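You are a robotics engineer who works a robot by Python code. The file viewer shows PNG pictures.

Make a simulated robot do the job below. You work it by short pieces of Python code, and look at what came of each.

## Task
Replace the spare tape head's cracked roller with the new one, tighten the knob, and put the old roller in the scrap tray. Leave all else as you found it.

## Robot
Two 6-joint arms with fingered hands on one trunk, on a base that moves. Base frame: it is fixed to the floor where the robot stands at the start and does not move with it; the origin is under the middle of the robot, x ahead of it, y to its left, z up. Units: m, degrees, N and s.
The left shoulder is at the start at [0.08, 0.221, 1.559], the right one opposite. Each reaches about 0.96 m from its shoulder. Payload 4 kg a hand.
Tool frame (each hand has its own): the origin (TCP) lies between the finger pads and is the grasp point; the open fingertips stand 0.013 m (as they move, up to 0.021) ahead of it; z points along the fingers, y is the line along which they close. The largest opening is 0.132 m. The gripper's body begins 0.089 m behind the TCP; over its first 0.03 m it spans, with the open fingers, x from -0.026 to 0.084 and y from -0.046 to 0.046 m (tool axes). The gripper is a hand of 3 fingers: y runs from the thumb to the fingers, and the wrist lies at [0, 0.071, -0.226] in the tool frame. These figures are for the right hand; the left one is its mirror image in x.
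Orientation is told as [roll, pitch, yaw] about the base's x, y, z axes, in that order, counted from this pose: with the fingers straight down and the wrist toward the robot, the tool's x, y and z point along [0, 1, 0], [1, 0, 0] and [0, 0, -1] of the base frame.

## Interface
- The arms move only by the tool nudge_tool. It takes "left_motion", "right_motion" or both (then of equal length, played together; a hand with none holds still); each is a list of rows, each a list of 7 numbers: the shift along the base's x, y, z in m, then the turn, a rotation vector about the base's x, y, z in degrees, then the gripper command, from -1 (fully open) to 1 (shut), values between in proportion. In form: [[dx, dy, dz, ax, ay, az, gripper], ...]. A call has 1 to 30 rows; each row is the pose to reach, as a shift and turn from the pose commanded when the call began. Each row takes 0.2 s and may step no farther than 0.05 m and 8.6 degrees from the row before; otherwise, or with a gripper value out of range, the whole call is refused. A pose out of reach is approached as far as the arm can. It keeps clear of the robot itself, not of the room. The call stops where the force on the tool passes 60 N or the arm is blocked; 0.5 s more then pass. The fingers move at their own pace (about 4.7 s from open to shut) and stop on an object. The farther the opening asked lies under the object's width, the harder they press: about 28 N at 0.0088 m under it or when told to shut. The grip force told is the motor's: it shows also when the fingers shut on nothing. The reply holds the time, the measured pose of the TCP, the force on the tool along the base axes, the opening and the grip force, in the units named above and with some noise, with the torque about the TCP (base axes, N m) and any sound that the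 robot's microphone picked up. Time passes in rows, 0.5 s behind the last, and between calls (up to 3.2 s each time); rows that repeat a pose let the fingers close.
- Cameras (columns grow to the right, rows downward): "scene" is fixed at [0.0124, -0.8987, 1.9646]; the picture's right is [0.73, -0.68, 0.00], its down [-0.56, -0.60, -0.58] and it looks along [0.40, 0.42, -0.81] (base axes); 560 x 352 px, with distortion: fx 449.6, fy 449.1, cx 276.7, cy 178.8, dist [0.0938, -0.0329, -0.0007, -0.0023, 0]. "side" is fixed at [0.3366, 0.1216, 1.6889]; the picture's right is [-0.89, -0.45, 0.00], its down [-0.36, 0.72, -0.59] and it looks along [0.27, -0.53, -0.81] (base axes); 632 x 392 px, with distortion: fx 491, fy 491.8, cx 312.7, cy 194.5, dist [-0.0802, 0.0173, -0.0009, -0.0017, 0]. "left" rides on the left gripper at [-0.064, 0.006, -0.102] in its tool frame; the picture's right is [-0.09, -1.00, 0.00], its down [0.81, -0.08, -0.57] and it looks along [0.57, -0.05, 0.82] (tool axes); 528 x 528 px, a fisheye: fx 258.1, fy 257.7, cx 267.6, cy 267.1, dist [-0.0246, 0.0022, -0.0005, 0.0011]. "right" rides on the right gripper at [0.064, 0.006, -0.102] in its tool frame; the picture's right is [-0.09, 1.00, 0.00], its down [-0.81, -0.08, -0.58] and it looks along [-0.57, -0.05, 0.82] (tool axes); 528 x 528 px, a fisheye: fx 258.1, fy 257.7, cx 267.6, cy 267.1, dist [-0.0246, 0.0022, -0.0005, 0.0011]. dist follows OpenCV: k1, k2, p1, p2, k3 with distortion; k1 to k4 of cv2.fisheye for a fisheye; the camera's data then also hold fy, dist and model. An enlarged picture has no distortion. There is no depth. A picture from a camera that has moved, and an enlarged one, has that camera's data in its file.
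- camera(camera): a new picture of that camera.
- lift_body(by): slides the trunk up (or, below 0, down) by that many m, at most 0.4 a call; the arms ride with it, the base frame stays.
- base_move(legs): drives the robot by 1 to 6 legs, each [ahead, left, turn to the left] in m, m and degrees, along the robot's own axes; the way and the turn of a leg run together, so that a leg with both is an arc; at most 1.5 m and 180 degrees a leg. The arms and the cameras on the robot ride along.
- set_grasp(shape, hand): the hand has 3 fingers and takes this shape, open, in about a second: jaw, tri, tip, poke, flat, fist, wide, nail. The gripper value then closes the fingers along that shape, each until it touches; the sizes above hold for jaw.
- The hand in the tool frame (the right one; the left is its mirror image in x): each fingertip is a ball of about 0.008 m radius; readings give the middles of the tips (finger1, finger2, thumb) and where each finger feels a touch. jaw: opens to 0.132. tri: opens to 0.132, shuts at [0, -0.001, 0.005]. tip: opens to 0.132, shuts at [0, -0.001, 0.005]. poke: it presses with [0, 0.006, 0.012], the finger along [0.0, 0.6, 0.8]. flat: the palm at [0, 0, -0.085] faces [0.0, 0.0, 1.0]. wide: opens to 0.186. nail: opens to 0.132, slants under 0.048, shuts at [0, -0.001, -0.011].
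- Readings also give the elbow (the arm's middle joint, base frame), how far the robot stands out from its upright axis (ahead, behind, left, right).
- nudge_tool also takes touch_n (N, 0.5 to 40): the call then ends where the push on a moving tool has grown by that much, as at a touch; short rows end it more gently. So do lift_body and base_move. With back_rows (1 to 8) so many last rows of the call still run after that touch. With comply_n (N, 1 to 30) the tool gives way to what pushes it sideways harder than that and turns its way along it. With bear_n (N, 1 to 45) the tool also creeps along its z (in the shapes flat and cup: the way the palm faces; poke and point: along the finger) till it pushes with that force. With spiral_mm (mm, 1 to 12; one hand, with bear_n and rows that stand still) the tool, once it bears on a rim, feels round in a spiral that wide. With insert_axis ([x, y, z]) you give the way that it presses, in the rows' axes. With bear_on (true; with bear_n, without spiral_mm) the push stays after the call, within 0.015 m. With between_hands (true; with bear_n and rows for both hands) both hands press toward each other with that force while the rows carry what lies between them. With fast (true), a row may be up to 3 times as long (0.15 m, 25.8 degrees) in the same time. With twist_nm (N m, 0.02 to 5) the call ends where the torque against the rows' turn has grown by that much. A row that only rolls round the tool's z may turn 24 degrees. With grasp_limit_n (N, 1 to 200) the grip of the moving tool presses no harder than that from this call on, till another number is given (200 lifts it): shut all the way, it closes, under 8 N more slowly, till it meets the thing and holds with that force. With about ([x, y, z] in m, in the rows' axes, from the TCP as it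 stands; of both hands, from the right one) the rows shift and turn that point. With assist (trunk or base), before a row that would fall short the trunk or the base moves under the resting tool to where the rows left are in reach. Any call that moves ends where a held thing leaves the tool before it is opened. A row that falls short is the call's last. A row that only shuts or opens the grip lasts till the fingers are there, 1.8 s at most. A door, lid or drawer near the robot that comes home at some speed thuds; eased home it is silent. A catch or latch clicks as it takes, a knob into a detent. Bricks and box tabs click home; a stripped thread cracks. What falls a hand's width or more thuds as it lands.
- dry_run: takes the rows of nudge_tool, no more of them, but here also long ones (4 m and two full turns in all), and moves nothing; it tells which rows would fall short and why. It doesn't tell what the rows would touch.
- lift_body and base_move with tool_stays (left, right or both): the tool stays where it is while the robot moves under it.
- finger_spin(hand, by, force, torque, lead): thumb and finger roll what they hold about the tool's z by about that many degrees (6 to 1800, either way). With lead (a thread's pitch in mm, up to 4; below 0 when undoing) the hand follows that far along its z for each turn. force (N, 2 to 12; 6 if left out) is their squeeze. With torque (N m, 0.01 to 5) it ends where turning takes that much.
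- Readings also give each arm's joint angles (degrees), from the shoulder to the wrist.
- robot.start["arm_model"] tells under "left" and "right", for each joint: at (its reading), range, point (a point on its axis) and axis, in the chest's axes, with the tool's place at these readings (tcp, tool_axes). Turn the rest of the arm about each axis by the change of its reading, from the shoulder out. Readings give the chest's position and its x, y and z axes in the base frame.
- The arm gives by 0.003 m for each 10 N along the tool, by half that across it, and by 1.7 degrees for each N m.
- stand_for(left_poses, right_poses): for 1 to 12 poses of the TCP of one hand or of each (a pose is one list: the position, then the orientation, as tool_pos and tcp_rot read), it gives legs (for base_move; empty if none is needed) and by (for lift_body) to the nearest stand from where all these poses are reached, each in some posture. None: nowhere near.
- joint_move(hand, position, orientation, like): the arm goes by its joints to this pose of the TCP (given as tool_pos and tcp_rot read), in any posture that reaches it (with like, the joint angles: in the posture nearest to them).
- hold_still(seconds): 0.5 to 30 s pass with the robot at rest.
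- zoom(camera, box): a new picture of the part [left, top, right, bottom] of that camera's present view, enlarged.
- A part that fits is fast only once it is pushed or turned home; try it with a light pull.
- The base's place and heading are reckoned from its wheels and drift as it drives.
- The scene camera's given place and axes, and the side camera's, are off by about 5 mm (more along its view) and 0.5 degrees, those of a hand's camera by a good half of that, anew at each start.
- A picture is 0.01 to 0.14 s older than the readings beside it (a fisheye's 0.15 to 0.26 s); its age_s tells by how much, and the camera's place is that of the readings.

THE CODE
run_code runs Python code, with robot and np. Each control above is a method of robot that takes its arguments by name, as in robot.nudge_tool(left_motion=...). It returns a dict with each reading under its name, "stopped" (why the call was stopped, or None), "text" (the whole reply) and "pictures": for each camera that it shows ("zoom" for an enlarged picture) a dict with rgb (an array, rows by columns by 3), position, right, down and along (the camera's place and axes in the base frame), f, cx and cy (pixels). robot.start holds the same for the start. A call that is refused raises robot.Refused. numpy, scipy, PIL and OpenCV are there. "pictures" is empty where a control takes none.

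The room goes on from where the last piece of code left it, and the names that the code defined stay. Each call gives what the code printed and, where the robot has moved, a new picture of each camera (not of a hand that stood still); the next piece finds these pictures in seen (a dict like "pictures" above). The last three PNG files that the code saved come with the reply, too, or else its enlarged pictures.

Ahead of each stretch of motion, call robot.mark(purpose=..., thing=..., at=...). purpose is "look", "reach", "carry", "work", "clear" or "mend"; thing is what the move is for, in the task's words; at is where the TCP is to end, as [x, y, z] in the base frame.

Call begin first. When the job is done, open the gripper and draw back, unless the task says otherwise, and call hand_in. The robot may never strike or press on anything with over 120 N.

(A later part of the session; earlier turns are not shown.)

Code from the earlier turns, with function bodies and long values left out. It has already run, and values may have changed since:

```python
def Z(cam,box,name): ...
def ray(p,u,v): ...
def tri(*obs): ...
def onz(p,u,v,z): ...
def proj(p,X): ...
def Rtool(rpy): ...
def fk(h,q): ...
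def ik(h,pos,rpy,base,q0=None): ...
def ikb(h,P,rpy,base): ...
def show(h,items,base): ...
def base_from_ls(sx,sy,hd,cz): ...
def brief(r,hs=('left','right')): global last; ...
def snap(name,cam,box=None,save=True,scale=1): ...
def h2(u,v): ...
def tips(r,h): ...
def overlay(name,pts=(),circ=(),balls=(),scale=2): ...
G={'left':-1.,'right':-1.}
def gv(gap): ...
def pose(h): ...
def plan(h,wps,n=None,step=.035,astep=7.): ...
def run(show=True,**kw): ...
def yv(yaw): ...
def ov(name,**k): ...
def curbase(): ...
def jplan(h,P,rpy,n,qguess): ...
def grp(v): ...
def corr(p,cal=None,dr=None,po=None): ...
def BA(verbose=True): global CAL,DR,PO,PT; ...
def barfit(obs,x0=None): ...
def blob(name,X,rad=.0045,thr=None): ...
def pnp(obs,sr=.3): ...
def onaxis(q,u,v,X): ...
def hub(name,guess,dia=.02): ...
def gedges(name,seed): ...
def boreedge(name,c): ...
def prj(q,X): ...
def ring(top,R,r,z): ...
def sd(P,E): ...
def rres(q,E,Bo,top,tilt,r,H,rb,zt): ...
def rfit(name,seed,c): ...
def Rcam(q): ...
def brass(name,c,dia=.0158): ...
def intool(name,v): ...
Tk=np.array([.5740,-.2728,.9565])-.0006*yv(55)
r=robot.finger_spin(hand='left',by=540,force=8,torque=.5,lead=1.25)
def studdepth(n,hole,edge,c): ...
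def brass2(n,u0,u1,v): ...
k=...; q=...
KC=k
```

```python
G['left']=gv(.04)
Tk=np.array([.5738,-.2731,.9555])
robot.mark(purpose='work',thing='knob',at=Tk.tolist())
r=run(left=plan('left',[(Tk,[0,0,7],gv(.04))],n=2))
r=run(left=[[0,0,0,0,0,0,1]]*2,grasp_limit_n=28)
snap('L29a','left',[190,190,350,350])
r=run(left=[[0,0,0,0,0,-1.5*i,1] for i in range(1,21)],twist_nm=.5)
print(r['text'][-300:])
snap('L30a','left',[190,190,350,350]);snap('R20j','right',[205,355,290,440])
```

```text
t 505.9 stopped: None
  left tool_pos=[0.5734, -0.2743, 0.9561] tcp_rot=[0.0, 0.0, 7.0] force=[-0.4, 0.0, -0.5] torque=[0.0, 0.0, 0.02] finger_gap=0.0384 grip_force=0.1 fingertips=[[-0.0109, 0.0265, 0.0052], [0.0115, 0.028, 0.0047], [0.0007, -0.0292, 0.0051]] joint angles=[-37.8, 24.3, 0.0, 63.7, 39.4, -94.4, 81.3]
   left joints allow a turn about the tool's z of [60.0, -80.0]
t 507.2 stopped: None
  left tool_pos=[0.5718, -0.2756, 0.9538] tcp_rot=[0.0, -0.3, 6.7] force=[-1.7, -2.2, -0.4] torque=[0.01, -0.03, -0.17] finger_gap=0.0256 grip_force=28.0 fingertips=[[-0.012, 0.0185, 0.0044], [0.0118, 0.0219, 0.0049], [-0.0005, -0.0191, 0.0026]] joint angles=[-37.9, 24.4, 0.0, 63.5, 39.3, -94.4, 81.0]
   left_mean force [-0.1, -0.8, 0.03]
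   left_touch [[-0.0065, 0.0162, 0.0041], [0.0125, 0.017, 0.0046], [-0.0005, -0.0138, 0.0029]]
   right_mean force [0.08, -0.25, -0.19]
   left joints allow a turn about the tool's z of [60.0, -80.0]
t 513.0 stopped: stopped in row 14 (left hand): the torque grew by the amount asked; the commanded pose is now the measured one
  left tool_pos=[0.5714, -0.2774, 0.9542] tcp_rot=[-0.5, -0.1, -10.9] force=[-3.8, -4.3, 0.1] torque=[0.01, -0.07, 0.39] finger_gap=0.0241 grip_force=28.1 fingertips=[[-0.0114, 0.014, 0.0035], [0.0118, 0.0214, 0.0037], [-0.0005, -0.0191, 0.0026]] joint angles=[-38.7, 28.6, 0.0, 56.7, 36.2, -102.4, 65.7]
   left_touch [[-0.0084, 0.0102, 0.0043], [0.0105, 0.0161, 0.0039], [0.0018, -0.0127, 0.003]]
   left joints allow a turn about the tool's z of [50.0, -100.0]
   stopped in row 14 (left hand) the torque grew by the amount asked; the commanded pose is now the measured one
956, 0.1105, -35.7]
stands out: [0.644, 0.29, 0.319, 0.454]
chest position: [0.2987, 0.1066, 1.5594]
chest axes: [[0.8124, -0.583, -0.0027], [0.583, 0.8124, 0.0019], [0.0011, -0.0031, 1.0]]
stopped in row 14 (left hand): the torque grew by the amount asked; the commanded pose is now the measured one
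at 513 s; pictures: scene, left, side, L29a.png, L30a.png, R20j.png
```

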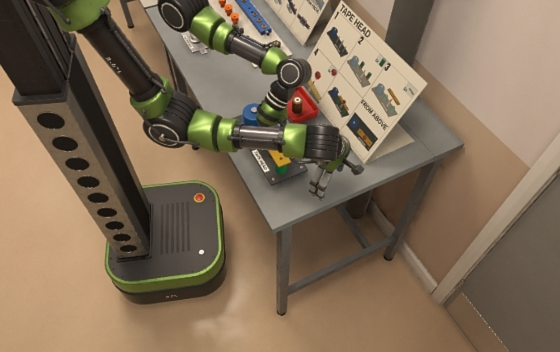

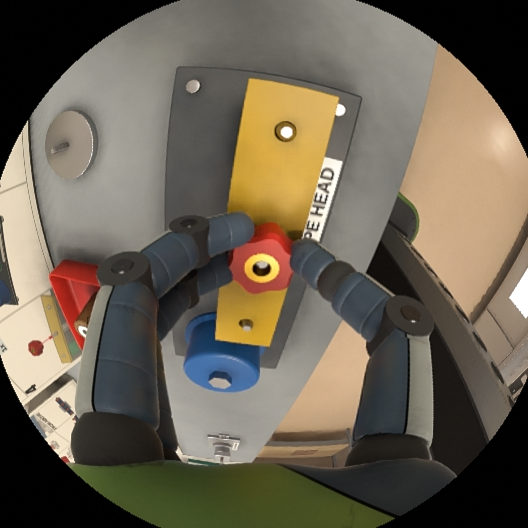

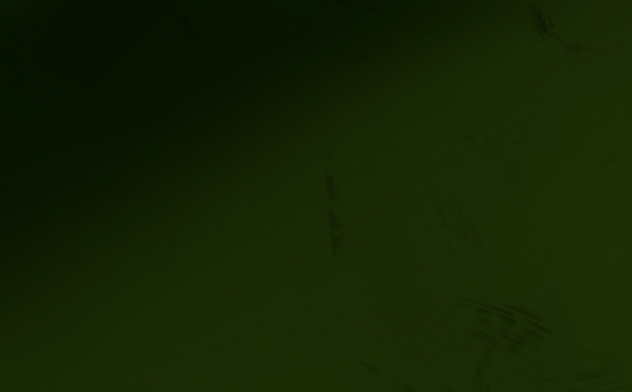

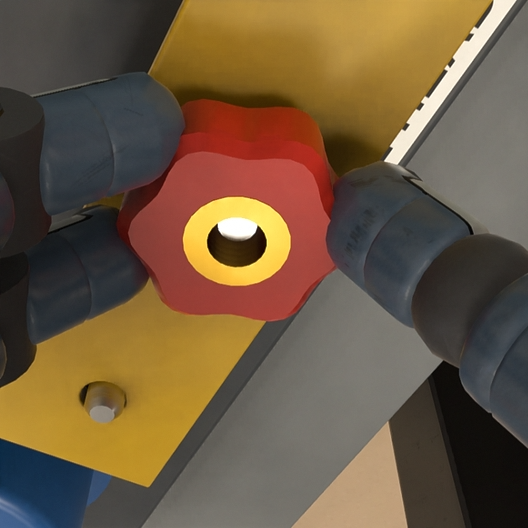

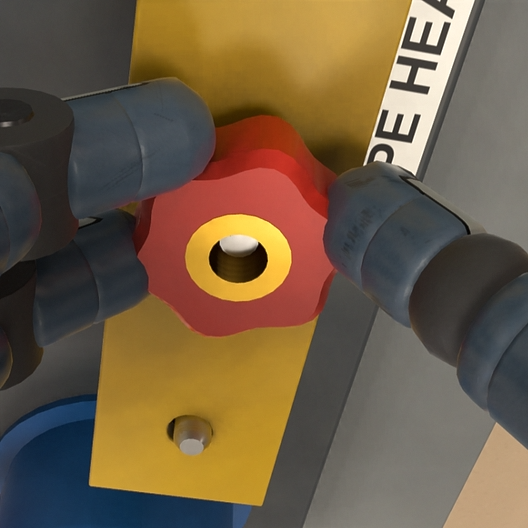

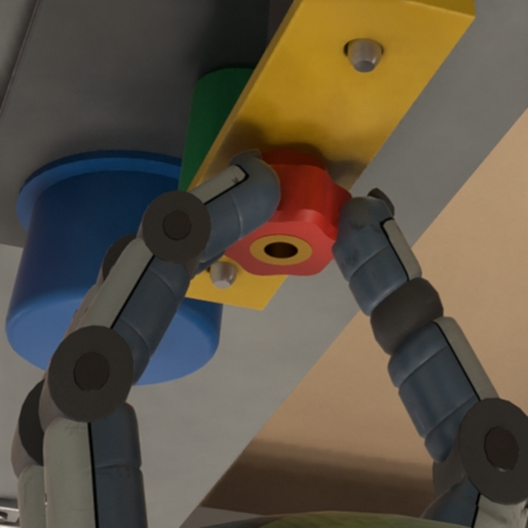

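```python
for n,c,ls in (('L29a',(237,241.5),((168,312),(283,317))),('L30a',(238,258),((215,336),(314,320)))):
    q=corr(n,po={});k=onz(q,*c,.957);print(n,[np.degrees(np.arctan2(*(onz(q,*l,.957)-k)[1::-1]))%60 for l in ls])
END=np.array([.56,-.11,1.06])
robot.mark(purpose='clear',thing='knob',at=END.tolist())
r=run(left=[[0,0,0,0,0,0,gv(.06)]],grasp_limit_n=200)
p,e=pose('left');pr,er=pose('right')
rl=plan('left',[(p+[0,0,.035],[0,0,-8],gv(.07)),(END,[0,0,25],-1)],n=12)
rr=plan('right',[([.55,-.54,1.03],None,-1)],n=12)
d=robot.dry_run(left_motion=rl,right_motion=rr)['text'];print(d)
if d.startswith('every'):
    r=run(left=rl,right=rr)
snap('R30','right',[120,250,340,430]);snap('L31','left',[60,10,400,250]);snap('S31','scene',[220,75,350,195])
```

```text
L29a [np.float64(2.380278616336696), np.float64(8.02647118699602)]
L30a [np.float64(10.000157195393257), np.float64(9.045347176522569)]
t 515.3 stopped: None
  left tool_pos=[0.5715, -0.2779, 0.9542] tcp_rot=[-0.3, 0.0, -10.4] force=[0.6, 0.0, 0.3] torque=[-0.03, 0.03, 0.01] finger_gap=0.0594 grip_force=0.1 fingertips=[[-0.0121, 0.037, 0.0055], [0.0119, 0.0364, 0.0043], [0.0001, -0.039, 0.004]] joint angles=[-38.7, 28.7, 0.0, 56.4, 36.2, -102.1, 66.3]
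   left_mean force [-0.39, 0.18, -0.1]
   right_mean force [0.06, -0.13, -0.16]
   left joints allow a turn about the tool's z of [60.0, -100.0]
every row is in reach
left fingertips at the last pose, as now bent (base frame): [[0.599, -0.105, 1.056], [0.589, -0.083, 1.055], [0.524, -0.124, 1.056]]
right fingertips at the last pose, as now bent (base frame): [[0.502, -0.561, 1.024], [0.498, -0.537, 1.025], [0.604, -0.531, 1.026]]
t 518.8 stopped: None
  left tool_pos=[0.5588, -0.1075, 1.0619] tcp_rot=[-0.4, 0.2, 23.5] force=[-0.3, -1.1, -0.9] torque=[-0.02, 0.03, -0.04] finger_gap=0.1311 grip_force=0.1 fingertips=[[-0.012, 0.0737, 0.0044], [0.0119, 0.0733, 0.0051], [0.0002, -0.0757, 0.0037]] joint angles=[-32.1, -2.9, 0.0, 117.0, 42.3, -107.0, 106.6]
  right tool_pos=[0.5497, -0.5404, 1.031] tcp_rot=[-0.1, 0.3, -170.1] force=[-0.9, -0.4, -0.5] torque=[0.03, -0.04, -0.01] finger_gap=0.1321 grip_force=0.1 fingertips=[[0.012, 0.0744, 0.0057], [-0.012, 0.074, 0.005], [0.0003, -0.0746, 0.0034]] joint angles=[25.0, 19.1, 0.0, 84.0, 37.6, -87.8, 113.3]
   left joints allow a turn about the tool's z of [10.0, -70.0]
   right joints allow a turn about the tool's z of [50.0, -50.0]
at 519 s; pictures: scene, right, left, side, R30.png, L31.png, S31.png
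```

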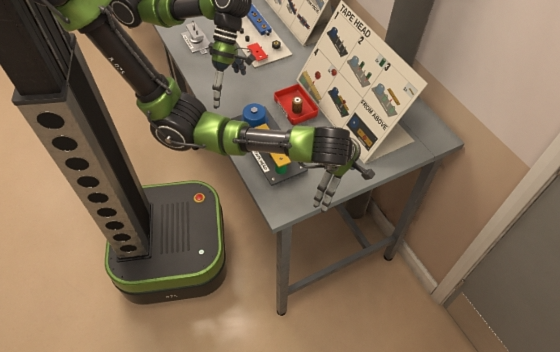

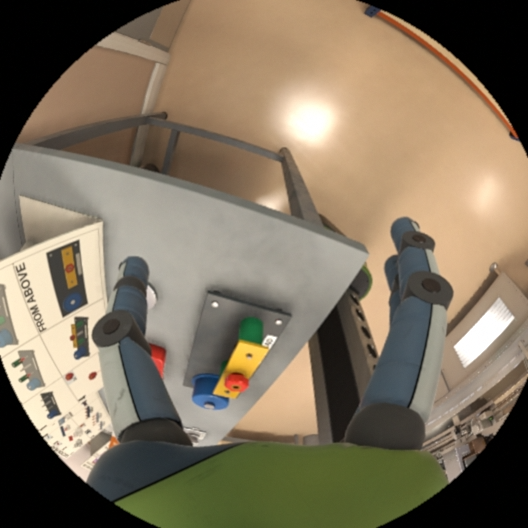

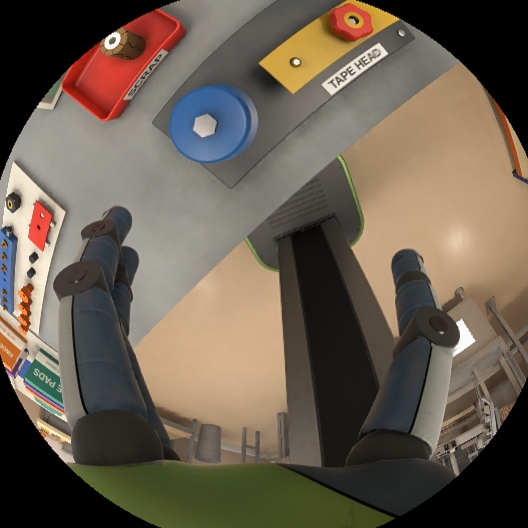

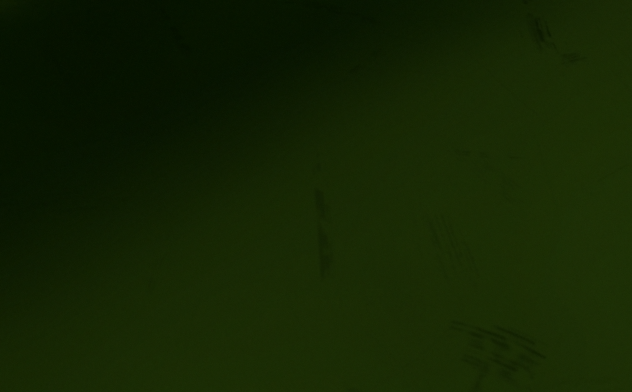

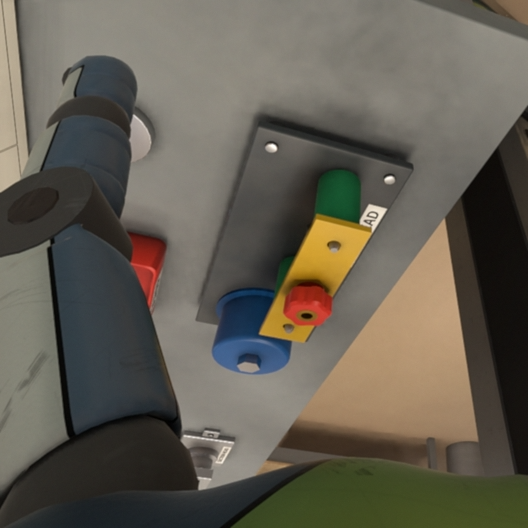

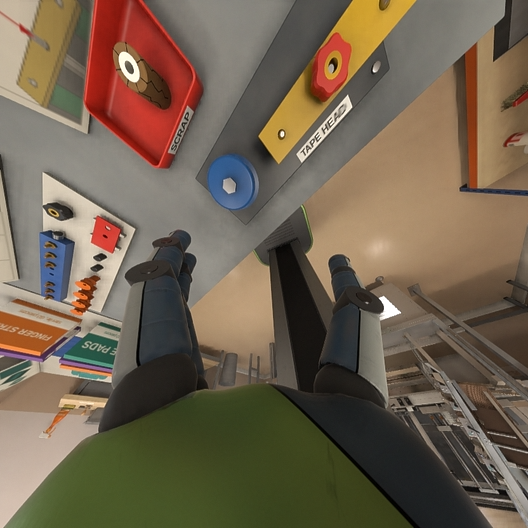

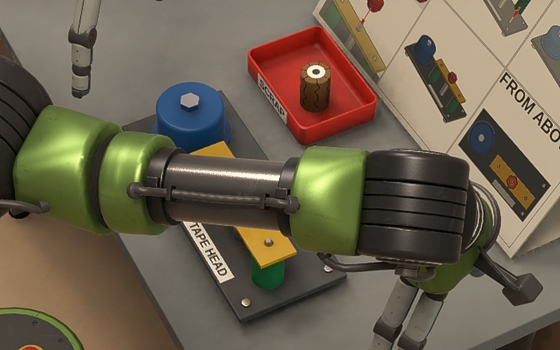

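Request:
hand_in()

```text
Handed in.
```

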